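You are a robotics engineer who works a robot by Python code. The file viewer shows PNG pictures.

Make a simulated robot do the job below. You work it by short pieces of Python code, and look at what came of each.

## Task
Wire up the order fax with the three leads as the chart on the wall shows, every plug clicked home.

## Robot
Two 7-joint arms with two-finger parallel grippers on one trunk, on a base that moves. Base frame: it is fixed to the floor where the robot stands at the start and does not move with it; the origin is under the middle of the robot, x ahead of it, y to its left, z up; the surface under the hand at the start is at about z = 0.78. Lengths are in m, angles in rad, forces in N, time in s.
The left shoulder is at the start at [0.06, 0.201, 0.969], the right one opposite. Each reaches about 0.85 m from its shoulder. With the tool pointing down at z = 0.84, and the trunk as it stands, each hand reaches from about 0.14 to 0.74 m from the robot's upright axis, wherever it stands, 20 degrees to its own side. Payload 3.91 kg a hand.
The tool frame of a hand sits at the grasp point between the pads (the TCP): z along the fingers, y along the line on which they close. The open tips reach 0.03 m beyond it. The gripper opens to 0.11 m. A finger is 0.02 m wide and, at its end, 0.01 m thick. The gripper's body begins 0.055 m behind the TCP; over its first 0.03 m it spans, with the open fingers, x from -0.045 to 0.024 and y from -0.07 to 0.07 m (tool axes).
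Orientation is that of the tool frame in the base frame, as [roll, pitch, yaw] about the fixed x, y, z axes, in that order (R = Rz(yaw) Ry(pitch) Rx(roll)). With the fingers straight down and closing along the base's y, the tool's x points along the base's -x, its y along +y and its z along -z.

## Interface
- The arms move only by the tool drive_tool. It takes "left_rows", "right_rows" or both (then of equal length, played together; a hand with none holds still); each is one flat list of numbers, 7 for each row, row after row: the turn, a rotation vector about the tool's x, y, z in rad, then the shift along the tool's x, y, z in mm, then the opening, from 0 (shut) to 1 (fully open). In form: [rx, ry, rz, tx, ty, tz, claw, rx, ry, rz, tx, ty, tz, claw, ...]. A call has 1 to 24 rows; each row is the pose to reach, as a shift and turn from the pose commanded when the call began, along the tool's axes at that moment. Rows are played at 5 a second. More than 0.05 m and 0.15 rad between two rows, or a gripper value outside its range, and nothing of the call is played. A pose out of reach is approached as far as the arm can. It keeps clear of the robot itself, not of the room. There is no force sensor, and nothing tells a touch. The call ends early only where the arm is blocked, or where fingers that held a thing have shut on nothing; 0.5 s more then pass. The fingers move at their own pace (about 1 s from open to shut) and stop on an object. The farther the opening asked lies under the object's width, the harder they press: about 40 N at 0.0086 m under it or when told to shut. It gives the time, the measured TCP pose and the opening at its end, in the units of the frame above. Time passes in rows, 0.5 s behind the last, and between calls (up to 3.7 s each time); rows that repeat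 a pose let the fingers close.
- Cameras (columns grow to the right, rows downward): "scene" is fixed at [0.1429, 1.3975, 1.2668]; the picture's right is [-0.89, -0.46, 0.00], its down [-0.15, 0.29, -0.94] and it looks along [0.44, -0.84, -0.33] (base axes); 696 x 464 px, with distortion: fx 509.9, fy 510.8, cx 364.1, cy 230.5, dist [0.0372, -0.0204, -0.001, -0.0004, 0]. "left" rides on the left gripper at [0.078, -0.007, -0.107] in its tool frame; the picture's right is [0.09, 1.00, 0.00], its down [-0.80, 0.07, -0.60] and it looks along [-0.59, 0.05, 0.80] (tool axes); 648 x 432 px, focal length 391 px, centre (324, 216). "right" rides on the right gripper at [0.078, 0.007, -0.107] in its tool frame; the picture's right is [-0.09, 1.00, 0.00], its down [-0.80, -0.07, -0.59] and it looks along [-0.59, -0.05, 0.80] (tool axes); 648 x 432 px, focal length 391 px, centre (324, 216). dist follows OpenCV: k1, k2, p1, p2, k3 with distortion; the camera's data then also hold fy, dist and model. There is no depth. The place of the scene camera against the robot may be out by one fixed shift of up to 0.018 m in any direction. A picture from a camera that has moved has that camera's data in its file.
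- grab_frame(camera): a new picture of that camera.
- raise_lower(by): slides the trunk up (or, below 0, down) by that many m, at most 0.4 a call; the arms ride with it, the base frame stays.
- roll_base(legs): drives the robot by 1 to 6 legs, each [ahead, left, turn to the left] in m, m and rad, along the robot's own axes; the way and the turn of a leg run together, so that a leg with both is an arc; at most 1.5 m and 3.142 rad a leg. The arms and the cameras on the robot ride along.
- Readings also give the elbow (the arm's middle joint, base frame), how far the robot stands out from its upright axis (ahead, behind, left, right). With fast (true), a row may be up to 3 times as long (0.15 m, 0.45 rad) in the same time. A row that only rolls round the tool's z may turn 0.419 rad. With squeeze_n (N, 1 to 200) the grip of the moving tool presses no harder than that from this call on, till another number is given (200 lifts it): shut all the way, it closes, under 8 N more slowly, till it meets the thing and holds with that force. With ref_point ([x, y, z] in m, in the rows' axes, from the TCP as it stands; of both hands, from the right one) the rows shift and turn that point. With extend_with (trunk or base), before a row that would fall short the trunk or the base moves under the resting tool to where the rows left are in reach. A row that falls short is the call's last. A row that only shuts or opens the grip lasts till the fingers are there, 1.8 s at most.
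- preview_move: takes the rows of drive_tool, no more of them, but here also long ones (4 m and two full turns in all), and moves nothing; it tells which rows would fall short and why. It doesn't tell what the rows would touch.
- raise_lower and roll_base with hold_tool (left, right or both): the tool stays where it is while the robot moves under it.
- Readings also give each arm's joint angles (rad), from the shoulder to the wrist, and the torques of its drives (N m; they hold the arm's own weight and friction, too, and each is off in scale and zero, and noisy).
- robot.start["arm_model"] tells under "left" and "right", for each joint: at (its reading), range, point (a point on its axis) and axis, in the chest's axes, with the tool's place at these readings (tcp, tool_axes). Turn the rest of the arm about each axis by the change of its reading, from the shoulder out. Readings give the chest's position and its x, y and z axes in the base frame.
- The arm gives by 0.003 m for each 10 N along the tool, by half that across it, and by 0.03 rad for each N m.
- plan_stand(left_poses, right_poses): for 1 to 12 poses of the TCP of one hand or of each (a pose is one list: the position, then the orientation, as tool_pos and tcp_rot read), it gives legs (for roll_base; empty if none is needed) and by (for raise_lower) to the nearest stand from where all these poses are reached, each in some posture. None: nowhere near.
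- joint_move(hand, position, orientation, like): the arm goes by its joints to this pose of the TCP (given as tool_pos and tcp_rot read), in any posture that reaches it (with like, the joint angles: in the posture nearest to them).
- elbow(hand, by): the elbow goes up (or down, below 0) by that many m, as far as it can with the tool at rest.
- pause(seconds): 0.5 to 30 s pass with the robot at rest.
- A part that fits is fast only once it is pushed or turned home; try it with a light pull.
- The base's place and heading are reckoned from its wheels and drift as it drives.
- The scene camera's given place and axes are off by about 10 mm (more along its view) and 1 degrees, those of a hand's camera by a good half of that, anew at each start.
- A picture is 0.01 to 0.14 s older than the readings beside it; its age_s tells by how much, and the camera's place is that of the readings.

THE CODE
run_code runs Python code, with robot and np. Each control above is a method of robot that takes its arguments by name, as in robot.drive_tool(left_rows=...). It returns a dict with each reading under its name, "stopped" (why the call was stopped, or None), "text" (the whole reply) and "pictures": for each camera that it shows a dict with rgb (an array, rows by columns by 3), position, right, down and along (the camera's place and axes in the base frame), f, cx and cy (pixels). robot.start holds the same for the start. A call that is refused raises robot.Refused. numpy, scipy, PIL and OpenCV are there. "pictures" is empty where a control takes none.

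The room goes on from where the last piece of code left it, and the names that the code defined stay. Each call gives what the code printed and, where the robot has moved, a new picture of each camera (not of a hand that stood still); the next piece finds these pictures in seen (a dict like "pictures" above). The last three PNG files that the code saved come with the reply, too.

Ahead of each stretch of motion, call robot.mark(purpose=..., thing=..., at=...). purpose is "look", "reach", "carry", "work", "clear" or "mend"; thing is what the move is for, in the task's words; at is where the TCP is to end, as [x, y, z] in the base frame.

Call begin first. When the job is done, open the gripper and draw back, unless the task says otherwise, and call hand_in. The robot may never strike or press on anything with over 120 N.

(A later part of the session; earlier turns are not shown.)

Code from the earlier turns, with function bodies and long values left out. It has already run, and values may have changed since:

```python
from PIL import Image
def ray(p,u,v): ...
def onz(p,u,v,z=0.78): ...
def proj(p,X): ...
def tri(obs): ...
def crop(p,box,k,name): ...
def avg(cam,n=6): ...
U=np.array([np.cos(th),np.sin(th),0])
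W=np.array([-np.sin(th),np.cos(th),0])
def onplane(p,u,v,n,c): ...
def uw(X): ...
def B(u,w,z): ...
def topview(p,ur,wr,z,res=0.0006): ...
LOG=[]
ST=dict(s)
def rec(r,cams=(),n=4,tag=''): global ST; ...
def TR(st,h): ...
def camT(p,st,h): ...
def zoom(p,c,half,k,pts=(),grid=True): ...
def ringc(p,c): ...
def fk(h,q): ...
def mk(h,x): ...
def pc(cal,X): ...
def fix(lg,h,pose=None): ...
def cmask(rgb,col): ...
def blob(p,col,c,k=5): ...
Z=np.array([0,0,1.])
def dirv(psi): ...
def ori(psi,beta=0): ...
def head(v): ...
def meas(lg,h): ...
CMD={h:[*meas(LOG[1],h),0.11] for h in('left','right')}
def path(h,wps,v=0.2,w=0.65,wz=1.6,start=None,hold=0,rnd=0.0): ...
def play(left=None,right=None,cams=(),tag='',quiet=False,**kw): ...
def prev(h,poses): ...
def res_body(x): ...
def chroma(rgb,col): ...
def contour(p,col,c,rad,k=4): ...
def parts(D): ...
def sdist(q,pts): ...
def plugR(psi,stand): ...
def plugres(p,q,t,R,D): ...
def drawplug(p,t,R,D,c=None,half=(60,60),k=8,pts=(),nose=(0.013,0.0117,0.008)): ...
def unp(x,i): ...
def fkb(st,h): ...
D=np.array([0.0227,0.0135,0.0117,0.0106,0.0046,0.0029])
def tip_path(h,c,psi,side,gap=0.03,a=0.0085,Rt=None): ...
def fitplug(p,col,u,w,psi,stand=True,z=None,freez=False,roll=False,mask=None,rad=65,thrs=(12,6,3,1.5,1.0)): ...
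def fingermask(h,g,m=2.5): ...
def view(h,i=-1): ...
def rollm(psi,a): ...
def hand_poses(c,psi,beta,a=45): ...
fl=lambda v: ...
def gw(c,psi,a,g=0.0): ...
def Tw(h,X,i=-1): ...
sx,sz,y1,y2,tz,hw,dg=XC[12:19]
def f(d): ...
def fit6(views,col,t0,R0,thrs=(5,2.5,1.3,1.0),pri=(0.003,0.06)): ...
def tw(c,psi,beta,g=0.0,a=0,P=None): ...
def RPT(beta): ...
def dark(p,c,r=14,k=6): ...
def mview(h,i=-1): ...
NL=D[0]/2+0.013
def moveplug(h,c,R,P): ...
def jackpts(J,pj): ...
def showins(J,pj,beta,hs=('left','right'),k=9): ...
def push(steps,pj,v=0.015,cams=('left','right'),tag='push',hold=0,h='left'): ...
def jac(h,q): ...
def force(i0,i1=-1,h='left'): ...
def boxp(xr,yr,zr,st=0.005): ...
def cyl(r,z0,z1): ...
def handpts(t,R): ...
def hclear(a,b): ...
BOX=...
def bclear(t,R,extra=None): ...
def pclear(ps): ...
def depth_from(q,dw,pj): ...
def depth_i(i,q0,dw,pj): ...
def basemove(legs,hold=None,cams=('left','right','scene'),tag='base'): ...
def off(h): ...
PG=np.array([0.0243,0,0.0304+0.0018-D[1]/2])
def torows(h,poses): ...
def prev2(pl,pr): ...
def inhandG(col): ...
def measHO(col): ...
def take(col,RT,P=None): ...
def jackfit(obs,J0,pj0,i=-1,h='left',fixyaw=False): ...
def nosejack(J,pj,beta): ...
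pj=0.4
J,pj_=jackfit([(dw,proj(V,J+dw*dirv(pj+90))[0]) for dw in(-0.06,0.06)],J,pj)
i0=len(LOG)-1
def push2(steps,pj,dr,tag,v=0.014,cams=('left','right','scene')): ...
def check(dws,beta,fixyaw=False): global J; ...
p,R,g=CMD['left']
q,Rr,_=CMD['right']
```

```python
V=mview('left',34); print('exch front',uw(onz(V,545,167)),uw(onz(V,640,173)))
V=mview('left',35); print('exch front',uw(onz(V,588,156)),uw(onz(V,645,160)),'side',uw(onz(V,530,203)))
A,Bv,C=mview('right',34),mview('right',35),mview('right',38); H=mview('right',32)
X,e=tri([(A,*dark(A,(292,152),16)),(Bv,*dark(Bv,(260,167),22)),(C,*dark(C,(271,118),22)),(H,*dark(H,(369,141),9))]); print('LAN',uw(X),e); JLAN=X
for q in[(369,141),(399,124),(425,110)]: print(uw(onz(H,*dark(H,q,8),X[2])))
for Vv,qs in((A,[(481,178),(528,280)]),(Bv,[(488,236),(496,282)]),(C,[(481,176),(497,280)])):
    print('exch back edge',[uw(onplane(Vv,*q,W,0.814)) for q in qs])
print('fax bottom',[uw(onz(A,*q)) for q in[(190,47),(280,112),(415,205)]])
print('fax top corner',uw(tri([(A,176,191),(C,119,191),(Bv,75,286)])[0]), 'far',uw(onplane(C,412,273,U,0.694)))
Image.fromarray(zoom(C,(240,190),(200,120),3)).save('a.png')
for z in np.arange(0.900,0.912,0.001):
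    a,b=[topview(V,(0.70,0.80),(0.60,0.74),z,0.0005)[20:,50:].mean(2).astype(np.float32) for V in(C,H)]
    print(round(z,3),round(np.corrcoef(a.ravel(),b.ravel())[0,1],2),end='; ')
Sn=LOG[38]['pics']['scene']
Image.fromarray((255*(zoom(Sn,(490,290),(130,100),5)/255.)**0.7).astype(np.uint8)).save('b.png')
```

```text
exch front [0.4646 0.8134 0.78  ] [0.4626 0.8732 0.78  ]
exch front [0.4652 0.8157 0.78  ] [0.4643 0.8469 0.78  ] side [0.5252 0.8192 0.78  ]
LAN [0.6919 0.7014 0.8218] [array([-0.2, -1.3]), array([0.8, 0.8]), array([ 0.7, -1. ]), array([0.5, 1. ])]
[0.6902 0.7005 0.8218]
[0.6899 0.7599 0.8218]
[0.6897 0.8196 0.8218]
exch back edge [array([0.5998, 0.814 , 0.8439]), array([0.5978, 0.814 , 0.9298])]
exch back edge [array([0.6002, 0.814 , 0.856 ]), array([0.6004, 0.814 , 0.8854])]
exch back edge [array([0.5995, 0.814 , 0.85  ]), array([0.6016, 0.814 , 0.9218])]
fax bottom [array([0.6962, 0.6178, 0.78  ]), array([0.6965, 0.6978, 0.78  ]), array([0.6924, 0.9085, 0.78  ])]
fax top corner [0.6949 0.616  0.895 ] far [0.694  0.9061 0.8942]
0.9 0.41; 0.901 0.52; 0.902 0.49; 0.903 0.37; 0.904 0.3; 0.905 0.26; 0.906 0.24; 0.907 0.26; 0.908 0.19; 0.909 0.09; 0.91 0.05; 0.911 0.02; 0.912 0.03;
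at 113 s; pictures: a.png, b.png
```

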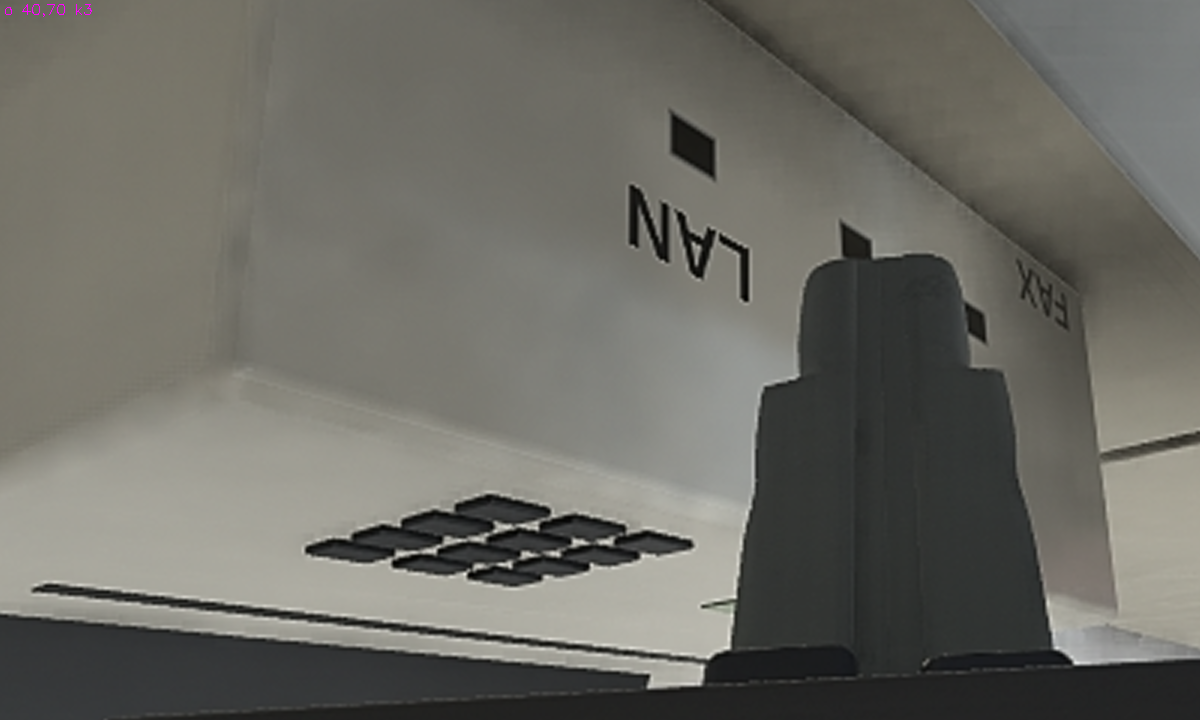

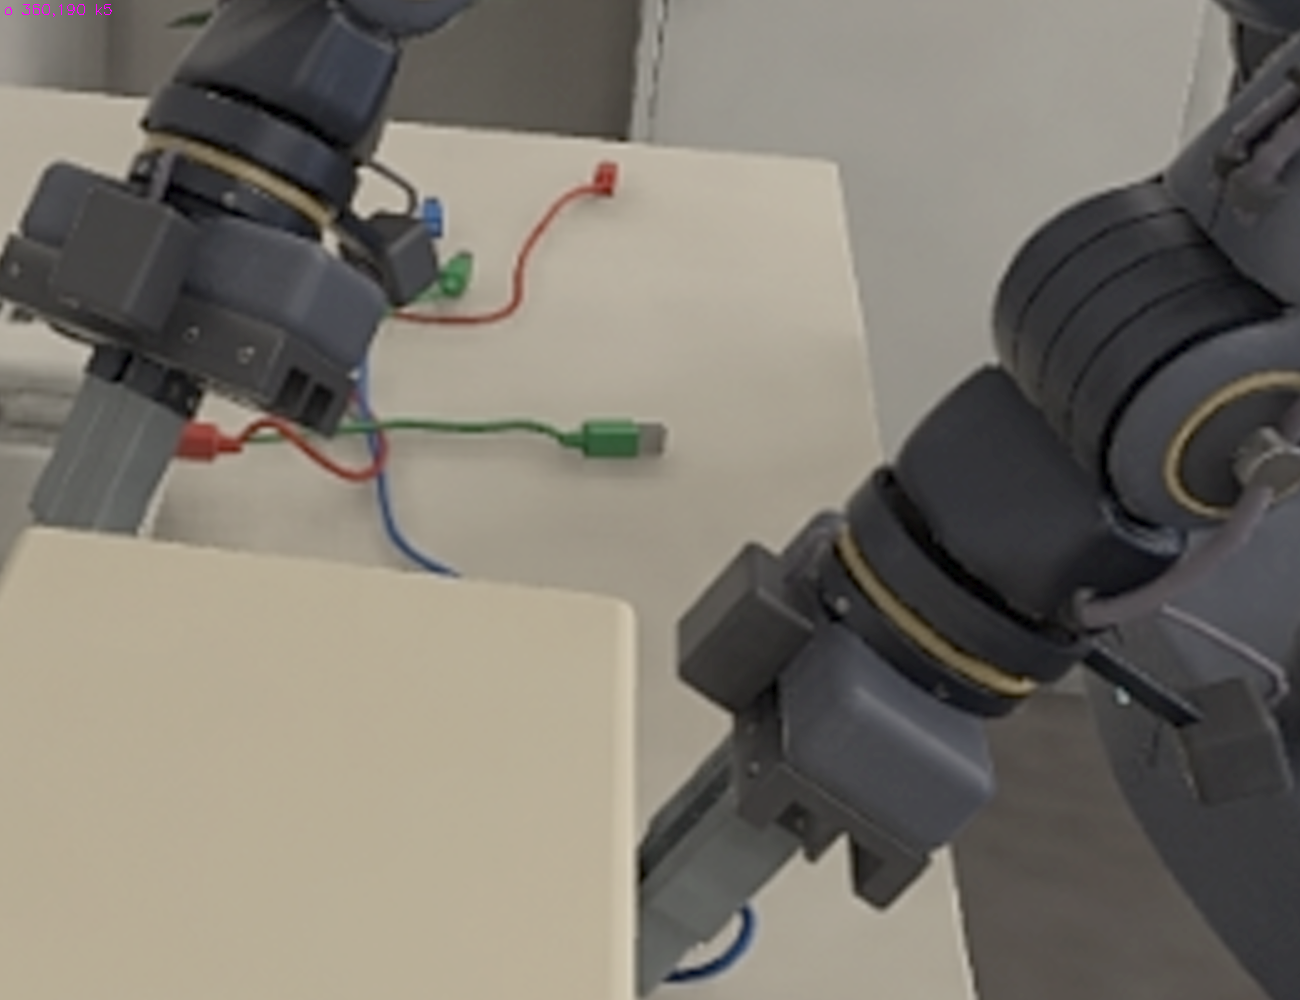

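```python
BOX['exch']=((.462,.604),(.812,1.035),(.78,1.001)); BOX['fax']=((.691,.915),(.61,.91),(.78,.900))
JF={'LAN':B(0.692,0.701,0.8207),'LINE':B(0.6915,0.761,0.8207),'TEL':B(0.691,0.821,0.8207)}
def prev2(pl,pr):
    n=max(len(pl),len(pr)); pl=pl+[pl[-1]]*(n-len(pl)); pr=pr+[pr[-1]]*(n-len(pr))
    idx=np.unique(np.round(np.linspace(0,n-1,min(n,24))).astype(int))
    sh=lambda d:{k:v for k,v in d.items() if v<0.05}
    print('n',n,'hands',round(min(hclear(pl[i],pr[i]) for i in idx),3),'L',sh(pclear(pl)),'R',sh(pclear(pr)))
    tx=robot.preview_move(left_rows=torows('left',[pl[i] for i in idx]),right_rows=torows('right',[pr[i] for i in idx]))['text']; print(tx); return 'every row' in tx
PT=np.array([-0.0045,0,0.026]); BF=8
p,R,g=CMD['left']; p=p+0.002*U
cH=B(0.54,0.42,1.0); (tG,RG),(tT,RT)=hand_poses(cH,0,BF)
WAIT=(tT-0.17*RT[:,2]+0.03*W-0.06*Z-0.03*U,RT,0.034)
plA=[(p,R,0.0),(p,R,0.028)]+path('left',[(p+0.06*Z-0.025*U,R,0.028,0.08),WAIT],start=(p,R,0.028),v=0.12,w=0.4)
cG=B(0.466,0.261,0.7869); pG=192.5; Rg=ori(pG); t1=cG-Rg@PG+0.035*Z-0.012*dirv(pG)
prA=path('right',[(B(0.585,0.55,0.97),ori(95,15),0.01),(B(0.49,0.35,0.92),ori(160),0.026),(t1,Rg,0.026)],w=0.72)
prev2(plA[2:],prA)
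l1=plA[-1]
prev2([plA[5],l1,l1,l1,l1,(tT-0.04*RT[:,2],RT,0.03),(tT,RT,0.03),(tT,RT,0.013),tw(B(0.60,0.60,0.95),0,BF),tw(B(0.652,0.72,0.90),0,BF),tw(JF['LINE']-0.029*U,0,BF),tw(JF['LINE']-0.012*U,0,BF)],
 [prA[5],prA[12],prA[-1],(cG-Rg@PG,Rg,0.02),gw(B(0.5,0.33,0.93),100,10),(tG,RG,0.008),(tG,RG,0.008),(tG-0.06*RG[:,2],RG,0.03)])
```

```text
n 19 hands 0.1 L {'hub': 0.019} R {'hub': 0.047}
every row is in reach
n 12 hands 0.007 L {'hub': 0.032, 'exch': 0.011, 'fax': 0.005} R {'desk': 0.032}
every row is in reach
at 113 s; pictures: scene
```

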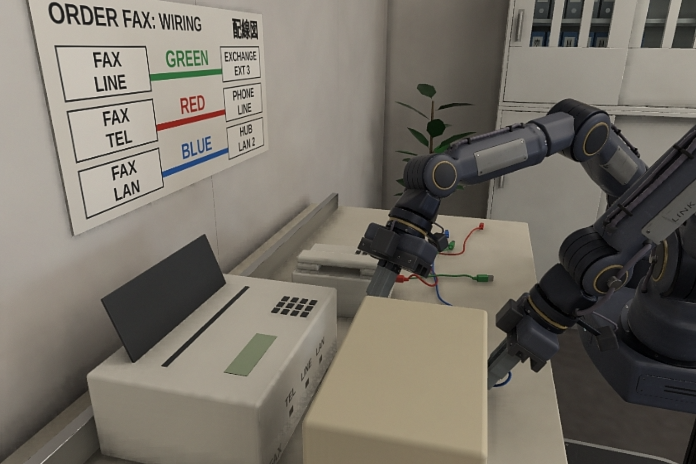

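```python
robot.mark(purpose='clear',thing='blue plug in hub LAN 2',at=fl(WAIT[0]))
play(left=plA[:2],tag='open',quiet=True)
robot.mark(purpose='reach',thing='green lead plug',at=fl(cG-Rg@PG))
play(left=plA[2:],right=prA,cams=('left','right','scene'),tag='overG2')
V=mview('right'); t,R,ps=fitplug(V,'green',*uw(cG)[:2],pG,thrs=(20,12,6,3,1.5,1))
Image.fromarray(drawplug(V,t,R,D,k=6)).save('b.png')
```

```text
40 overG2 left uwz [0.4767 0.5887 1.0759] err mm [-1.6  1.9 -0.9] rot [-0.0014 -0.0015  0.0007] gap 0.0339 q [-0.431, 0.024, -0.834, 1.635, 0.475, 1.518, -0.391] tq [-2.84, -3.52, 1.05, -6.41, 0.93, 0.08, -0.01] chest [0.0105, 0.3291, 0.9682]
40 overG2 right uwz [0.4513 0.2567 0.8441] err mm [-2.7 -1.6 -3.1] rot [ 0.0007 -0.0074 -0.0029] gap 0.0272 q [-0.661, 0.562, -0.202, 2.007, -0.29, 0.771, -2.67] tq [-4.23, -11.58, 1.4, -5.77, 0.02, -0.03, -0.06] chest [0.0105, 0.3291, 0.9682]
green uwz [0.4631 0.2622 0.7869] psi 196.5 roll 0.0 rms 0.26 n 238
at 119 s; pictures: scene, right, left, b.png
```

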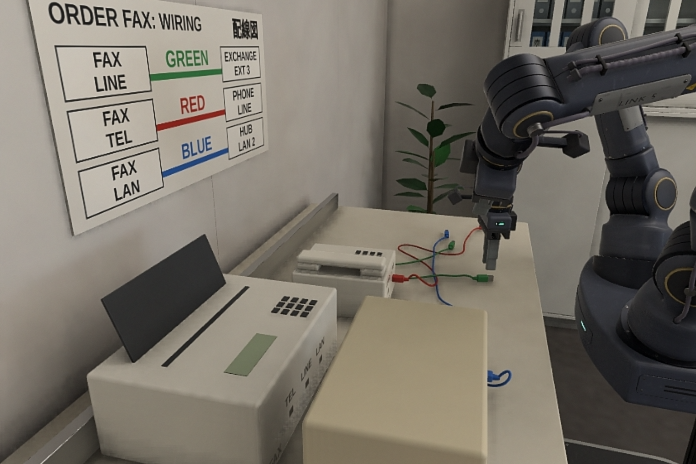

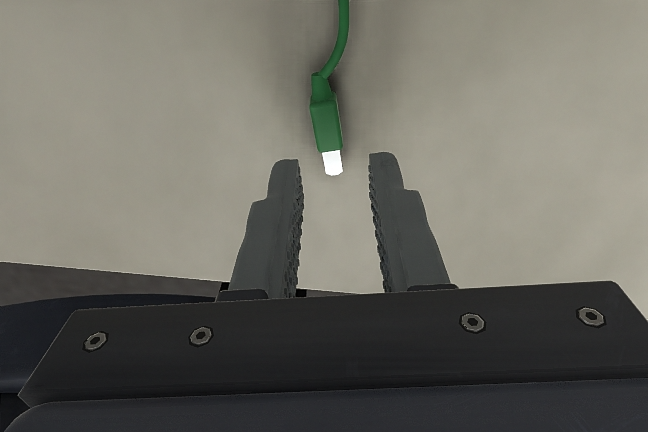

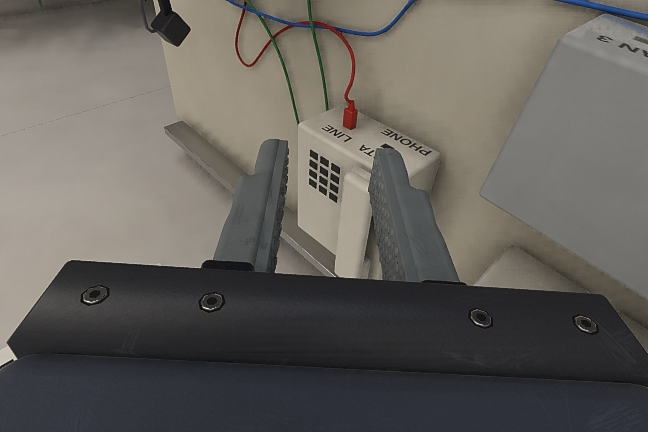

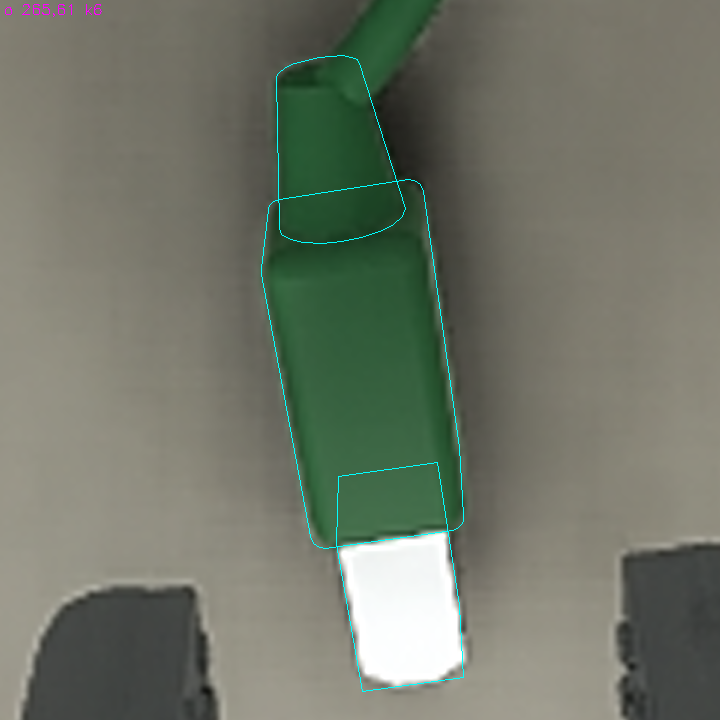

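```python
CMD['right'][0]=CMD['right'][0]+B(-0.0017,-0.0004,-0.0022)
def gripnose(col,c,psi,stand=True):
    Rg=ori(psi); pg=c-Rg@PG+0.5*off('right')
    play(right=path('right',[(pg+0.014*Z,Rg,0.024,0.08),(pg,Rg,0.024,0.05)])+[(pg,Rg,0.0)],cams=('right',),tag='grip',squeeze_n=40)
    assert 0.005<ST['right_finger_gap']<0.009
    print(inhandG(col))
gripnose('green',t,ps)
pr=path('right',[gw(B(0.47,0.265,0.82),ps-8,0),gw(B(0.50,0.29,0.92),130,0),gw(B(0.53,0.35,0.98),65,15),gw(cH,0,45)],w=0.73)
pl=path('left',[(tT-0.10*RT[:,2],RT,0.034),(tT-0.04*RT[:,2]-0.003*U,RT,0.034,0.07)],v=0.1); pl=[tuple(CMD['left'])]*max(0,len(pr)+3-len(pl))+pl
assert prev2(pl,pr)
robot.mark(purpose='carry',thing='green lead plug (pass to left hand)',at=fl(tG))
play(left=pl,right=pr,cams=('left','right','scene'),tag='preHO')
tP,RPm=measHO('green')
Image.fromarray(zoom(LOG[-1]['pics']['scene'],(450,240),(100,85),6)).save('b.png')
VR=mview('right'); tm,Rm=meas(LOG[-1],'left')
Image.fromarray(zoom(VR,(385,100),(100,100),6,proj(VR,[tm+Rm@[a*hw,b*(ST['left_finger_gap']/2+dg),tz] for b in(-1,1) for a in (1,-1)]))).save('c.png')
```

```text
41 grip right uwz [0.4398 0.2563 0.8134] err mm [-0.5  0.5  0.8] rot [-0.0036 -0.0071 -0.0002] gap 0.0066 q [-0.663, 0.623, -0.215, 2.066, -0.311, 0.656, -2.705] tq [-4.14, -12.17, 1.0, -5.09, 0.01, 0.05, -0.02] chest [0.0117, 0.3291, 0.9696]
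fit6 d(plug axes) mm [-0.22 -1.94 -0.11] rot deg [-0.1 -0.5 -0.6] rms 0.23 [299]
[0.0245 0.0001 0.0272]
n 30 hands 0.044 L {} R {'desk': 0.041}
every row is in reach
42 preHO left uwz [0.5221 0.466  1.0472] err mm [-1.2  0.2  1.4] rot [-0.0018 -0.0014  0.0022] gap 0.0339 q [-0.559, 0.159, -0.679, 1.745, 0.583, 1.213, -0.258] tq [-4.29, -5.58, 1.08, -6.93, 0.91, -0.01, 0.02] chest [0.0105, 0.3301, 0.9685]
42 preHO right uwz [0.5651 0.4033 1.0186] err mm [0.8 1.2 0.7] rot [0.0019 0.0006 0.0004] gap 0.0066 q [-0.887, 0.695, -0.67, 1.452, 0.929, 1.143, -0.07] tq [-4.68, -14.98, 0.23, -8.15, 0.65, 0.21, -0.01] chest [0.0105, 0.3301, 0.9685]
fit6 d(plug axes) mm [ 0.1  -2.76  0.14] rot deg [-0.5  0.4  0.1] rms 0.31 [299]
fit6 d(plug axes) mm [1.43 1.51 2.28] rot deg [ 0.6  0.1 -0.6] rms 0.38 [214]
corr [-0.   1.7  0.2]
at 128 s; pictures: scene, right, left, a.png, b.png, c.png
```

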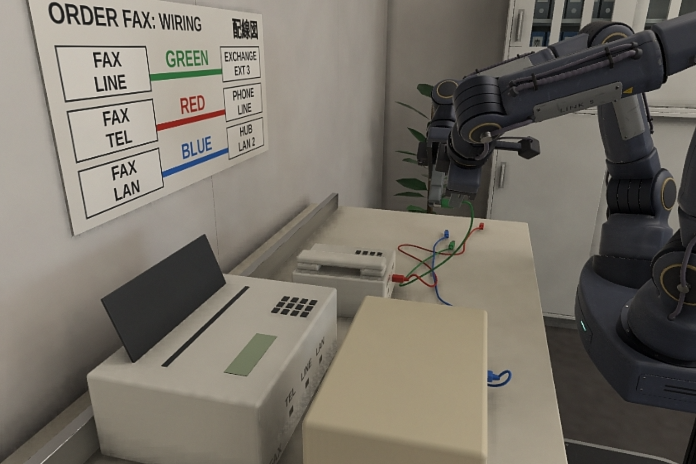

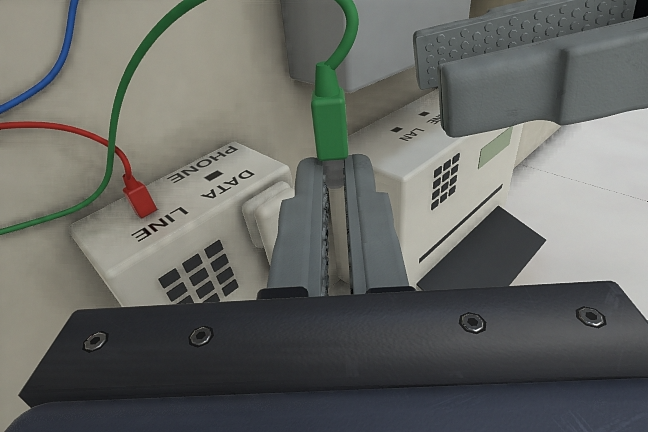

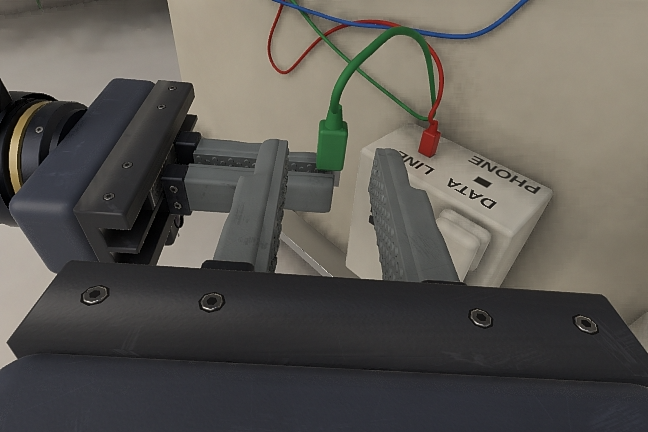

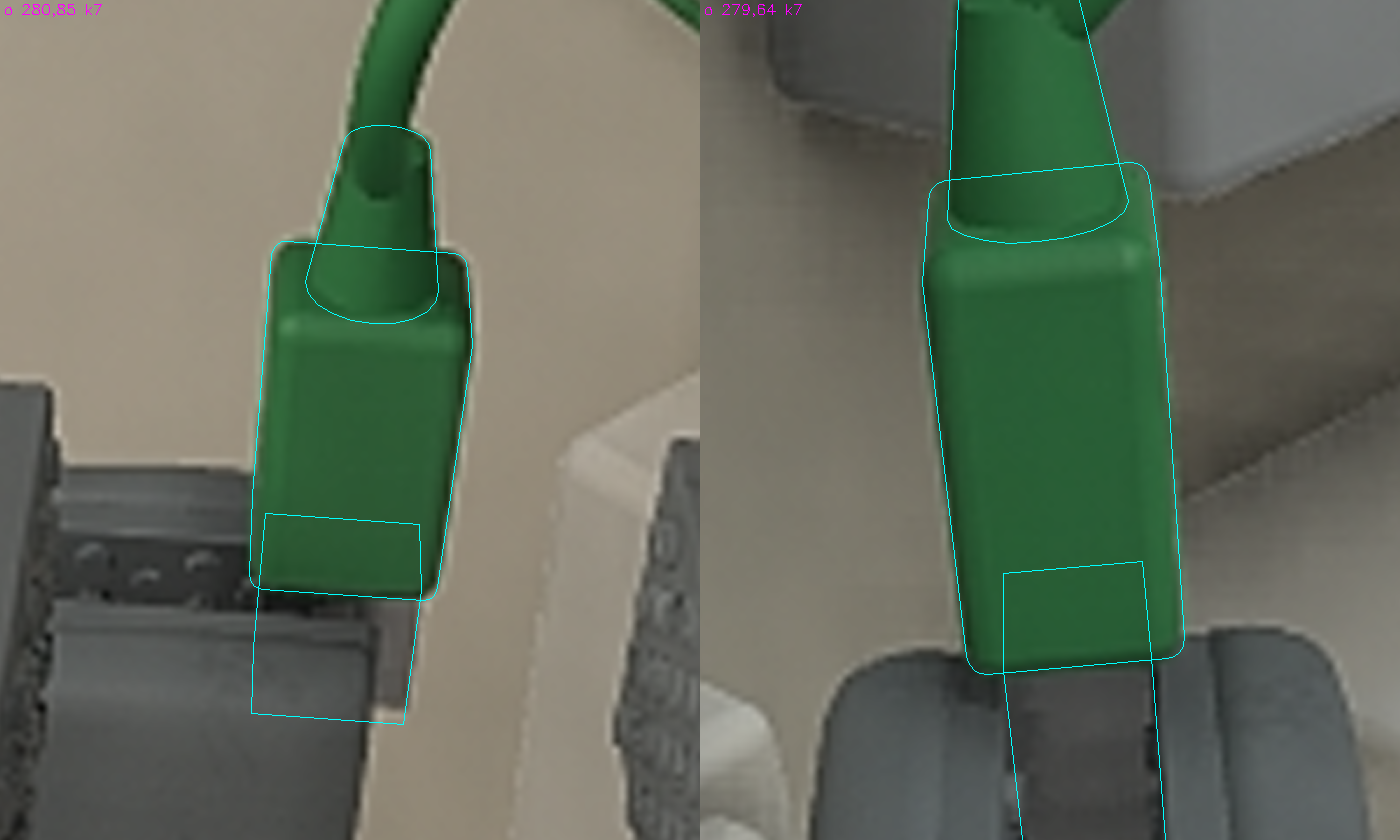

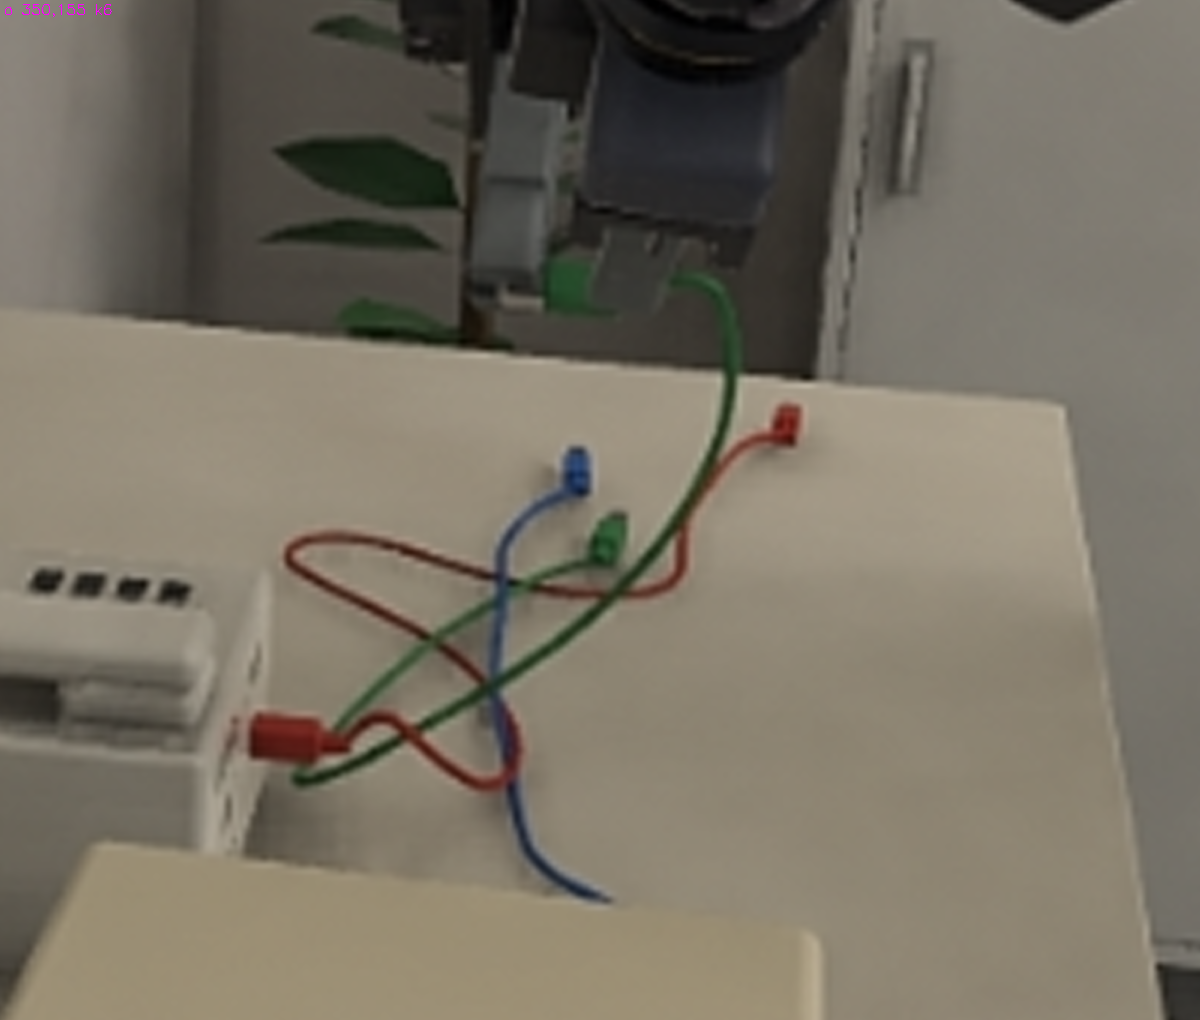

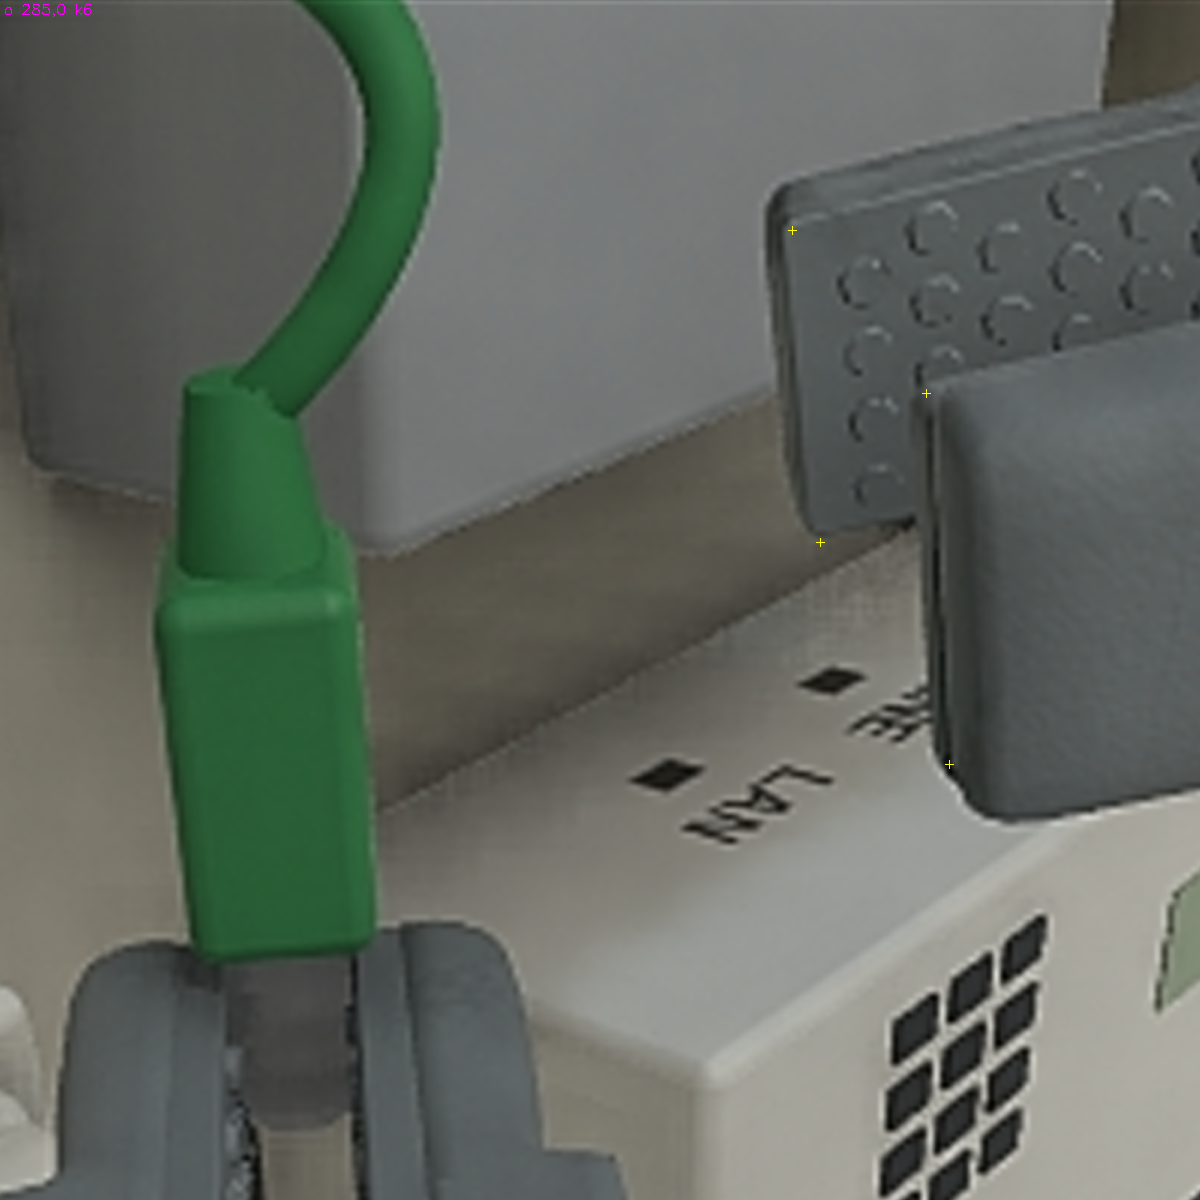

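```python
take('green',RT)
VR=mview('right'); tm,Rm=meas(LOG[-1],'left')
tP,RPm=fit6([(mview('left'),fingermask('left',0.013))],'green',tm+Rm@PT,Rm@RPT(BF),pri=(0.0007,0.02)); print(Rm.T@(tP-tm))
Image.fromarray(np.hstack([drawplug(mview('left'),tP,RPm,D,half=(50,70),k=7),drawplug(VR,tP,RPm,D,half=(50,70),k=7,pts=proj(VR,[tm+Rm@[a*hw,b*(ST['left_finger_gap']/2+dg),tz] for b in(-1,1) for a in (1,-1)]))])).save('a.png')
```

```text
fit6 d(plug axes) mm [ 0.1  -2.76  0.14] rot deg [-0.5  0.4  0.1] rms 0.31 [299]
fit6 d(plug axes) mm [1.43 1.51 2.28] rot deg [ 0.6  0.1 -0.6] rms 0.38 [214]
corr [-0.   1.7  0.2]
43 HO left uwz [0.5347 0.4388 1.0166] err mm [ 0.7 -0.4  0.6] rot [ 0.0007  0.0015 -0.0013] gap 0.0126 q [-0.586, 0.251, -0.696, 1.784, 0.674, 1.131, -0.325] tq [-4.73, -7.47, 0.7, -6.64, 0.9, 0.13, 0.01] chest [0.0116, 0.3278, 0.9691]
fit6 d(plug axes) mm [-0.12 -0.05 -0.11] rot deg [-0.4 -1.1  0.1] rms 0.25 [95]
[-0.0044 -0.      0.0261]
at 130 s; pictures: scene, left, a.png
```

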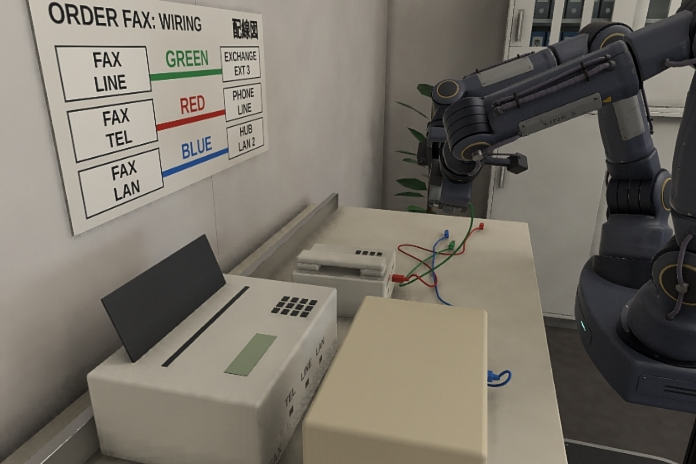

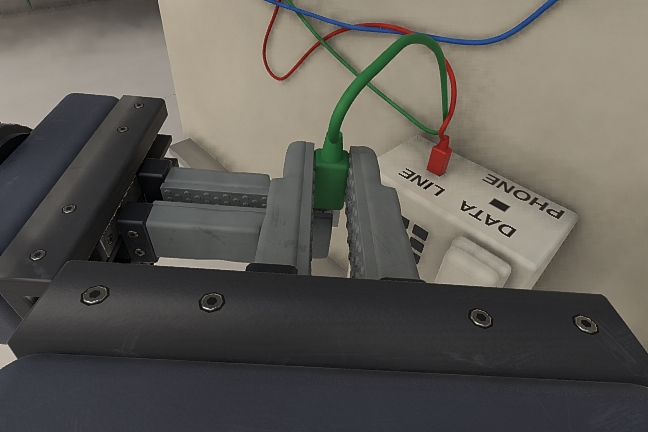

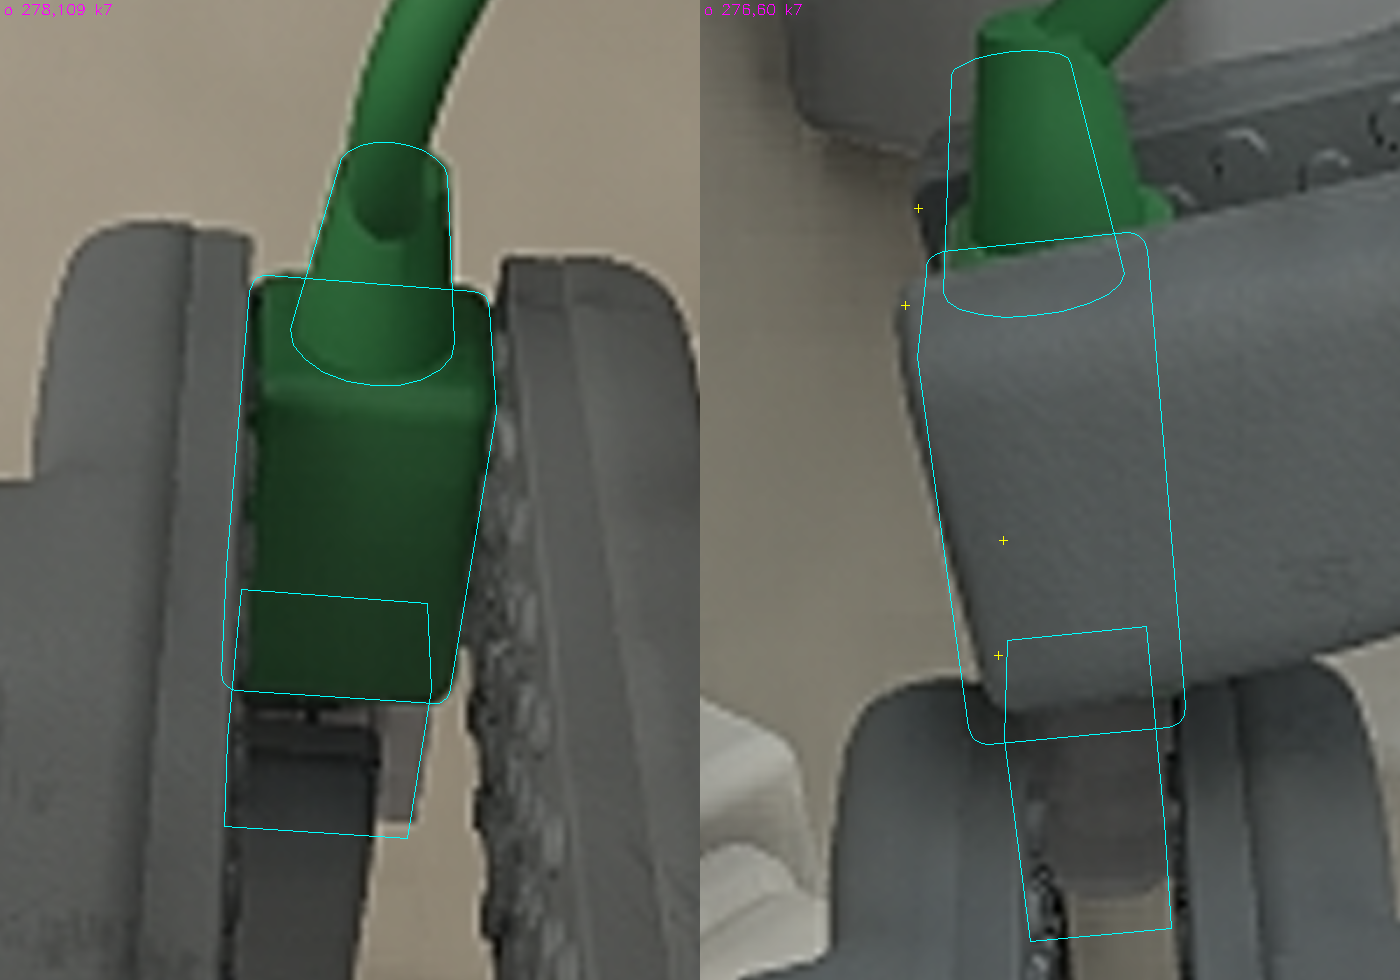

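```python
PIN=np.array([-0.0034,-0.0001,0.0245])
tG,RG,_=CMD['right']
pr=[(tG,RG,0.028)]+path('right',[(tG+0.014*U-0.03*RG[:,2],RG,0.028,0.07)],start=(tG,RG,0.028))
pl=[tuple(CMD['left'])]*3+path('left',[tw(B(0.585,0.57,0.97),0,BF,a=-18,P=PIN),tw(B(0.648,0.70,0.90),0,BF,P=PIN)+(0.13,),tw(B(0.659,0.742,0.83),0.4,BF,P=PIN)+(0.07,)],v=0.15)
assert prev2(pl,pr)
robot.mark(purpose='carry',thing='green lead plug to fax LINE',at=fl(tw(JF['LINE']-0.012*U,0,BF)[0]))
play(left=pl,right=pr,cams=('left','right','scene'),tag='line1')
Image.fromarray(zoom(LOG[-1]['pics']['scene'],(400,300),(130,120),5)).save('b.png')
```

```text
n 22 hands 0.005 L {'hub': 0.031, 'exch': 0.01, 'fax': 0.024} R {}
every row is in reach
44 line1 left uwz [0.6536 0.7407 0.8536] err mm [ 1.4 -1.4 -0.2] rot [ 0.0055 -0.0032  0.0021] gap 0.0126 q [-0.044, 0.787, -0.785, 1.236, 0.347, 0.995, -0.641] tq [-7.22, -18.29, -1.06, -6.32, 0.18, -0.24, -0.06] chest [0.0121, 0.3281, 0.9695]
44 line1 right uwz [0.5794 0.3818 1.0399] err mm [1.1 0.9 0.8] rot [0.0013 0.0005 0.0008] gap 0.0276 q [-0.846, 0.675, -0.682, 1.386, 0.894, 1.222, -0.045] tq [-4.92, -14.84, -0.05, -8.35, 0.62, 0.24, 0.04] chest [0.0121, 0.3281, 0.9695]
at 136 s; pictures: scene, right, left, b.png
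```

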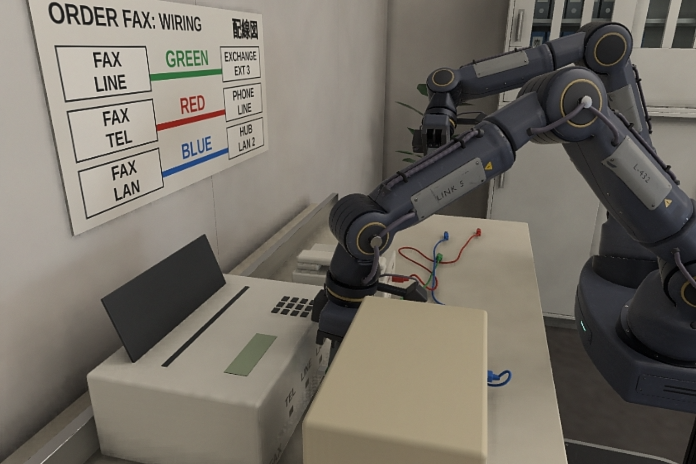

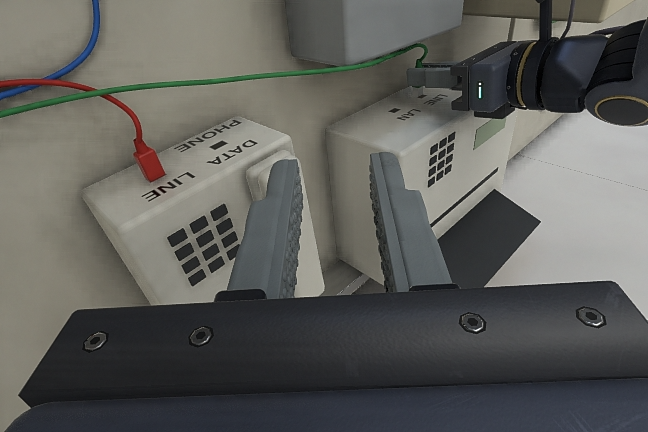

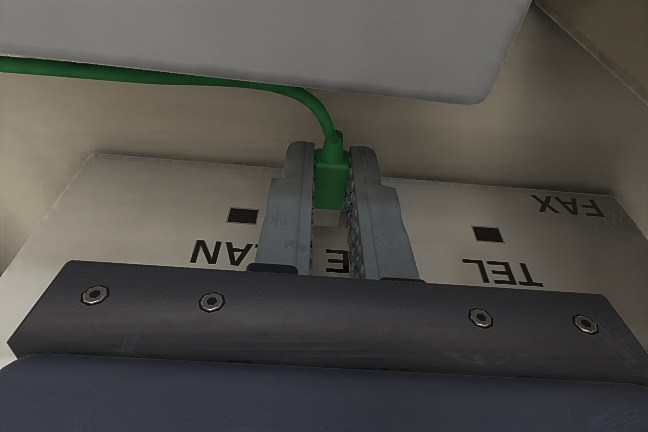

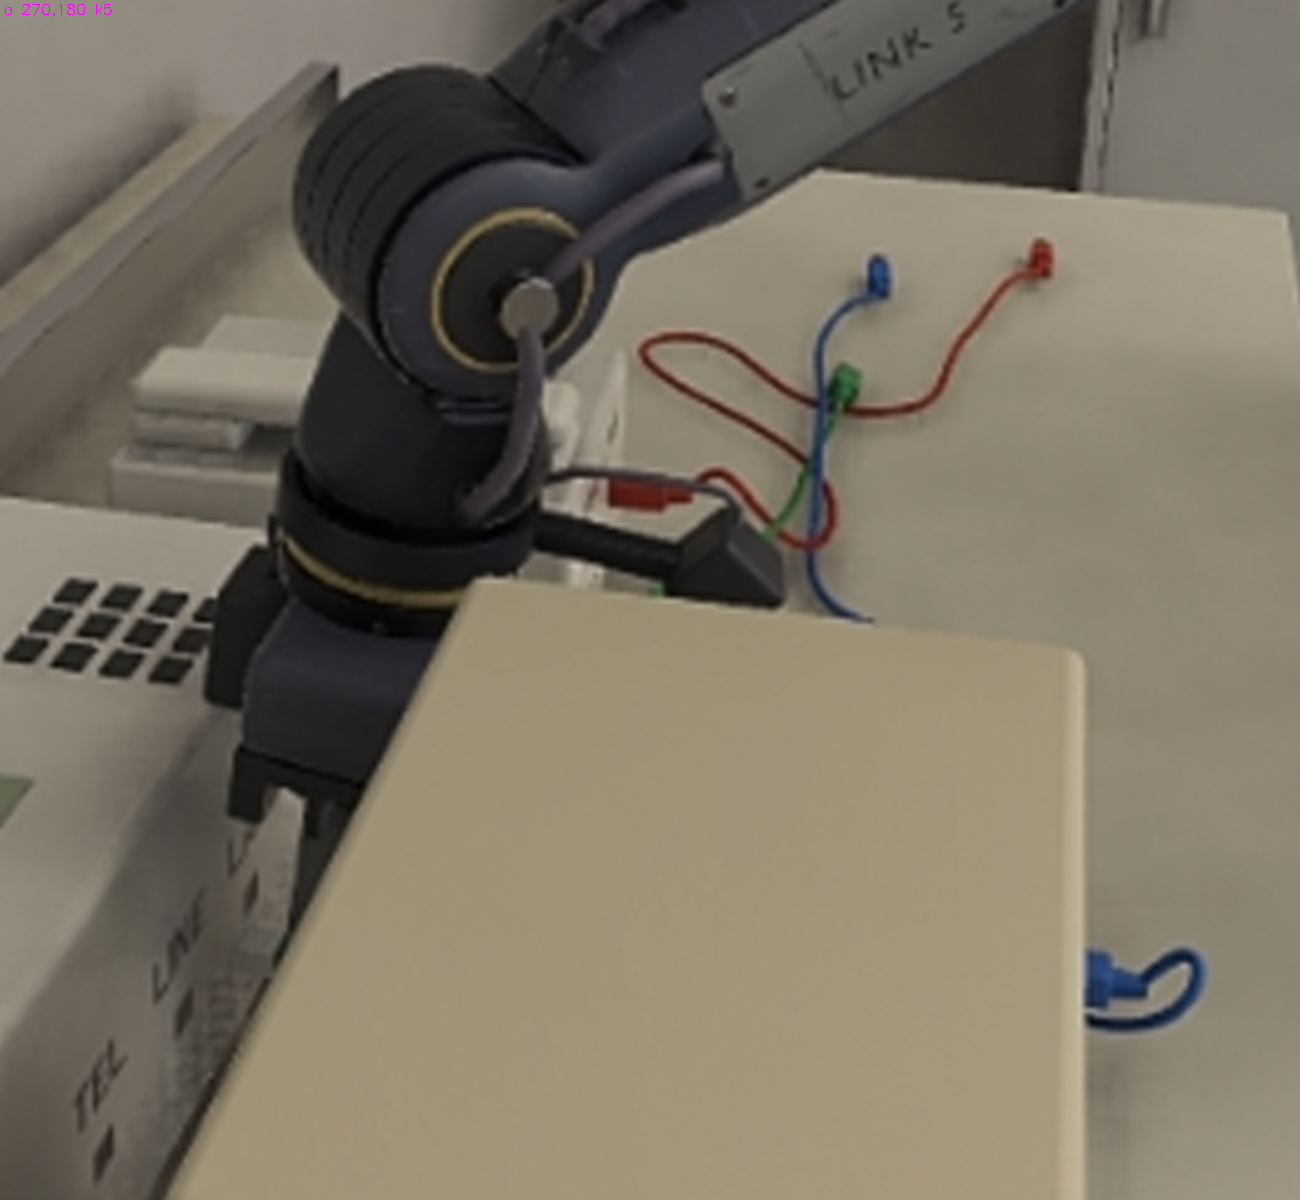

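```python
J,pj=jackfit([(-0.06,(243,216)),(0.06,(488,234))],JF['LINE'],0); nosejack(J,pj,BF)
V=mview('left'); a,b=onz(V,92,153),onz(V,612,195); print('bottom edge',uw(a),uw(b),head(b-a)-90)
print('exch corner',uw(onz(V,535,2)),[uw(onplane(V,*q,W,0.814)) for q in[(540,6),(647,106)]], 'hub corner',uw(onz(V,482,104,0.863)))
assert np.linalg.norm(J-JF['LINE'])<0.006 and abs(pj)<2.5
Rj=ori(pj,BF); t1=moveplug('left',J-dirv(pj)*(NL+0.0035),Rj,PIN)
play(left=path('left',[(t1,Rj,0,0.03)]),cams=('left','right','scene'),tag='line2'); i0=len(LOG)-1
e=check((-0.06,0.06),BF); showins(J,pj,BF)
Image.fromarray(zoom(LOG[-1]['pics']['scene'],(315,370),(35,45),12)).save('b.png')
```

```text
jack [0.6942 0.7627 0.8209 0.2621] [ 0.     -0.     -0.      0.      0.0026] [242.5187 215.495  487.3213 233.9967]
nose-jack (fwd,left,up) mm [ -9.5 -22.    9. ] yaw diff -0.0
bottom edge [0.6972 0.6145 0.78  ] [0.6954 0.9094 0.78  ] 0.35739653502278657
exch corner [0.6014 0.8167 0.78  ] [array([0.5999, 0.814 , 0.7905]), array([0.6007, 0.814 , 0.8629])] hub corner [0.6044 0.7734 0.863 ]
45 line2 left uwz [0.6573 0.7636 0.8439] err mm [-0.8 -0.5 -0.9] rot [ 0.0049 -0.0029  0.0004] gap 0.0126 q [0.03, 0.82, -0.763, 1.166, 0.363, 1.014, -0.672] tq [-7.12, -18.71, -1.04, -6.32, 0.16, -0.22, -0.06] chest [0.0121, 0.3282, 0.9695]
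jack [0.6925 0.7636 0.8202 0.1332] [-0.      0.      0.     -0.     -0.0013] [189.3071 217.2775 451.2607 237.1113]
nose-jack (fwd,left,up) mm [-3.9 -0.1 -0. ] yaw diff -0.1
force by hand (u,w,z) N [0. 0. 0.]
nose-jack (fwd,left,up) mm [-3.9 -0.1 -0. ]
at 137 s; pictures: scene, left, a.png, b.png
```

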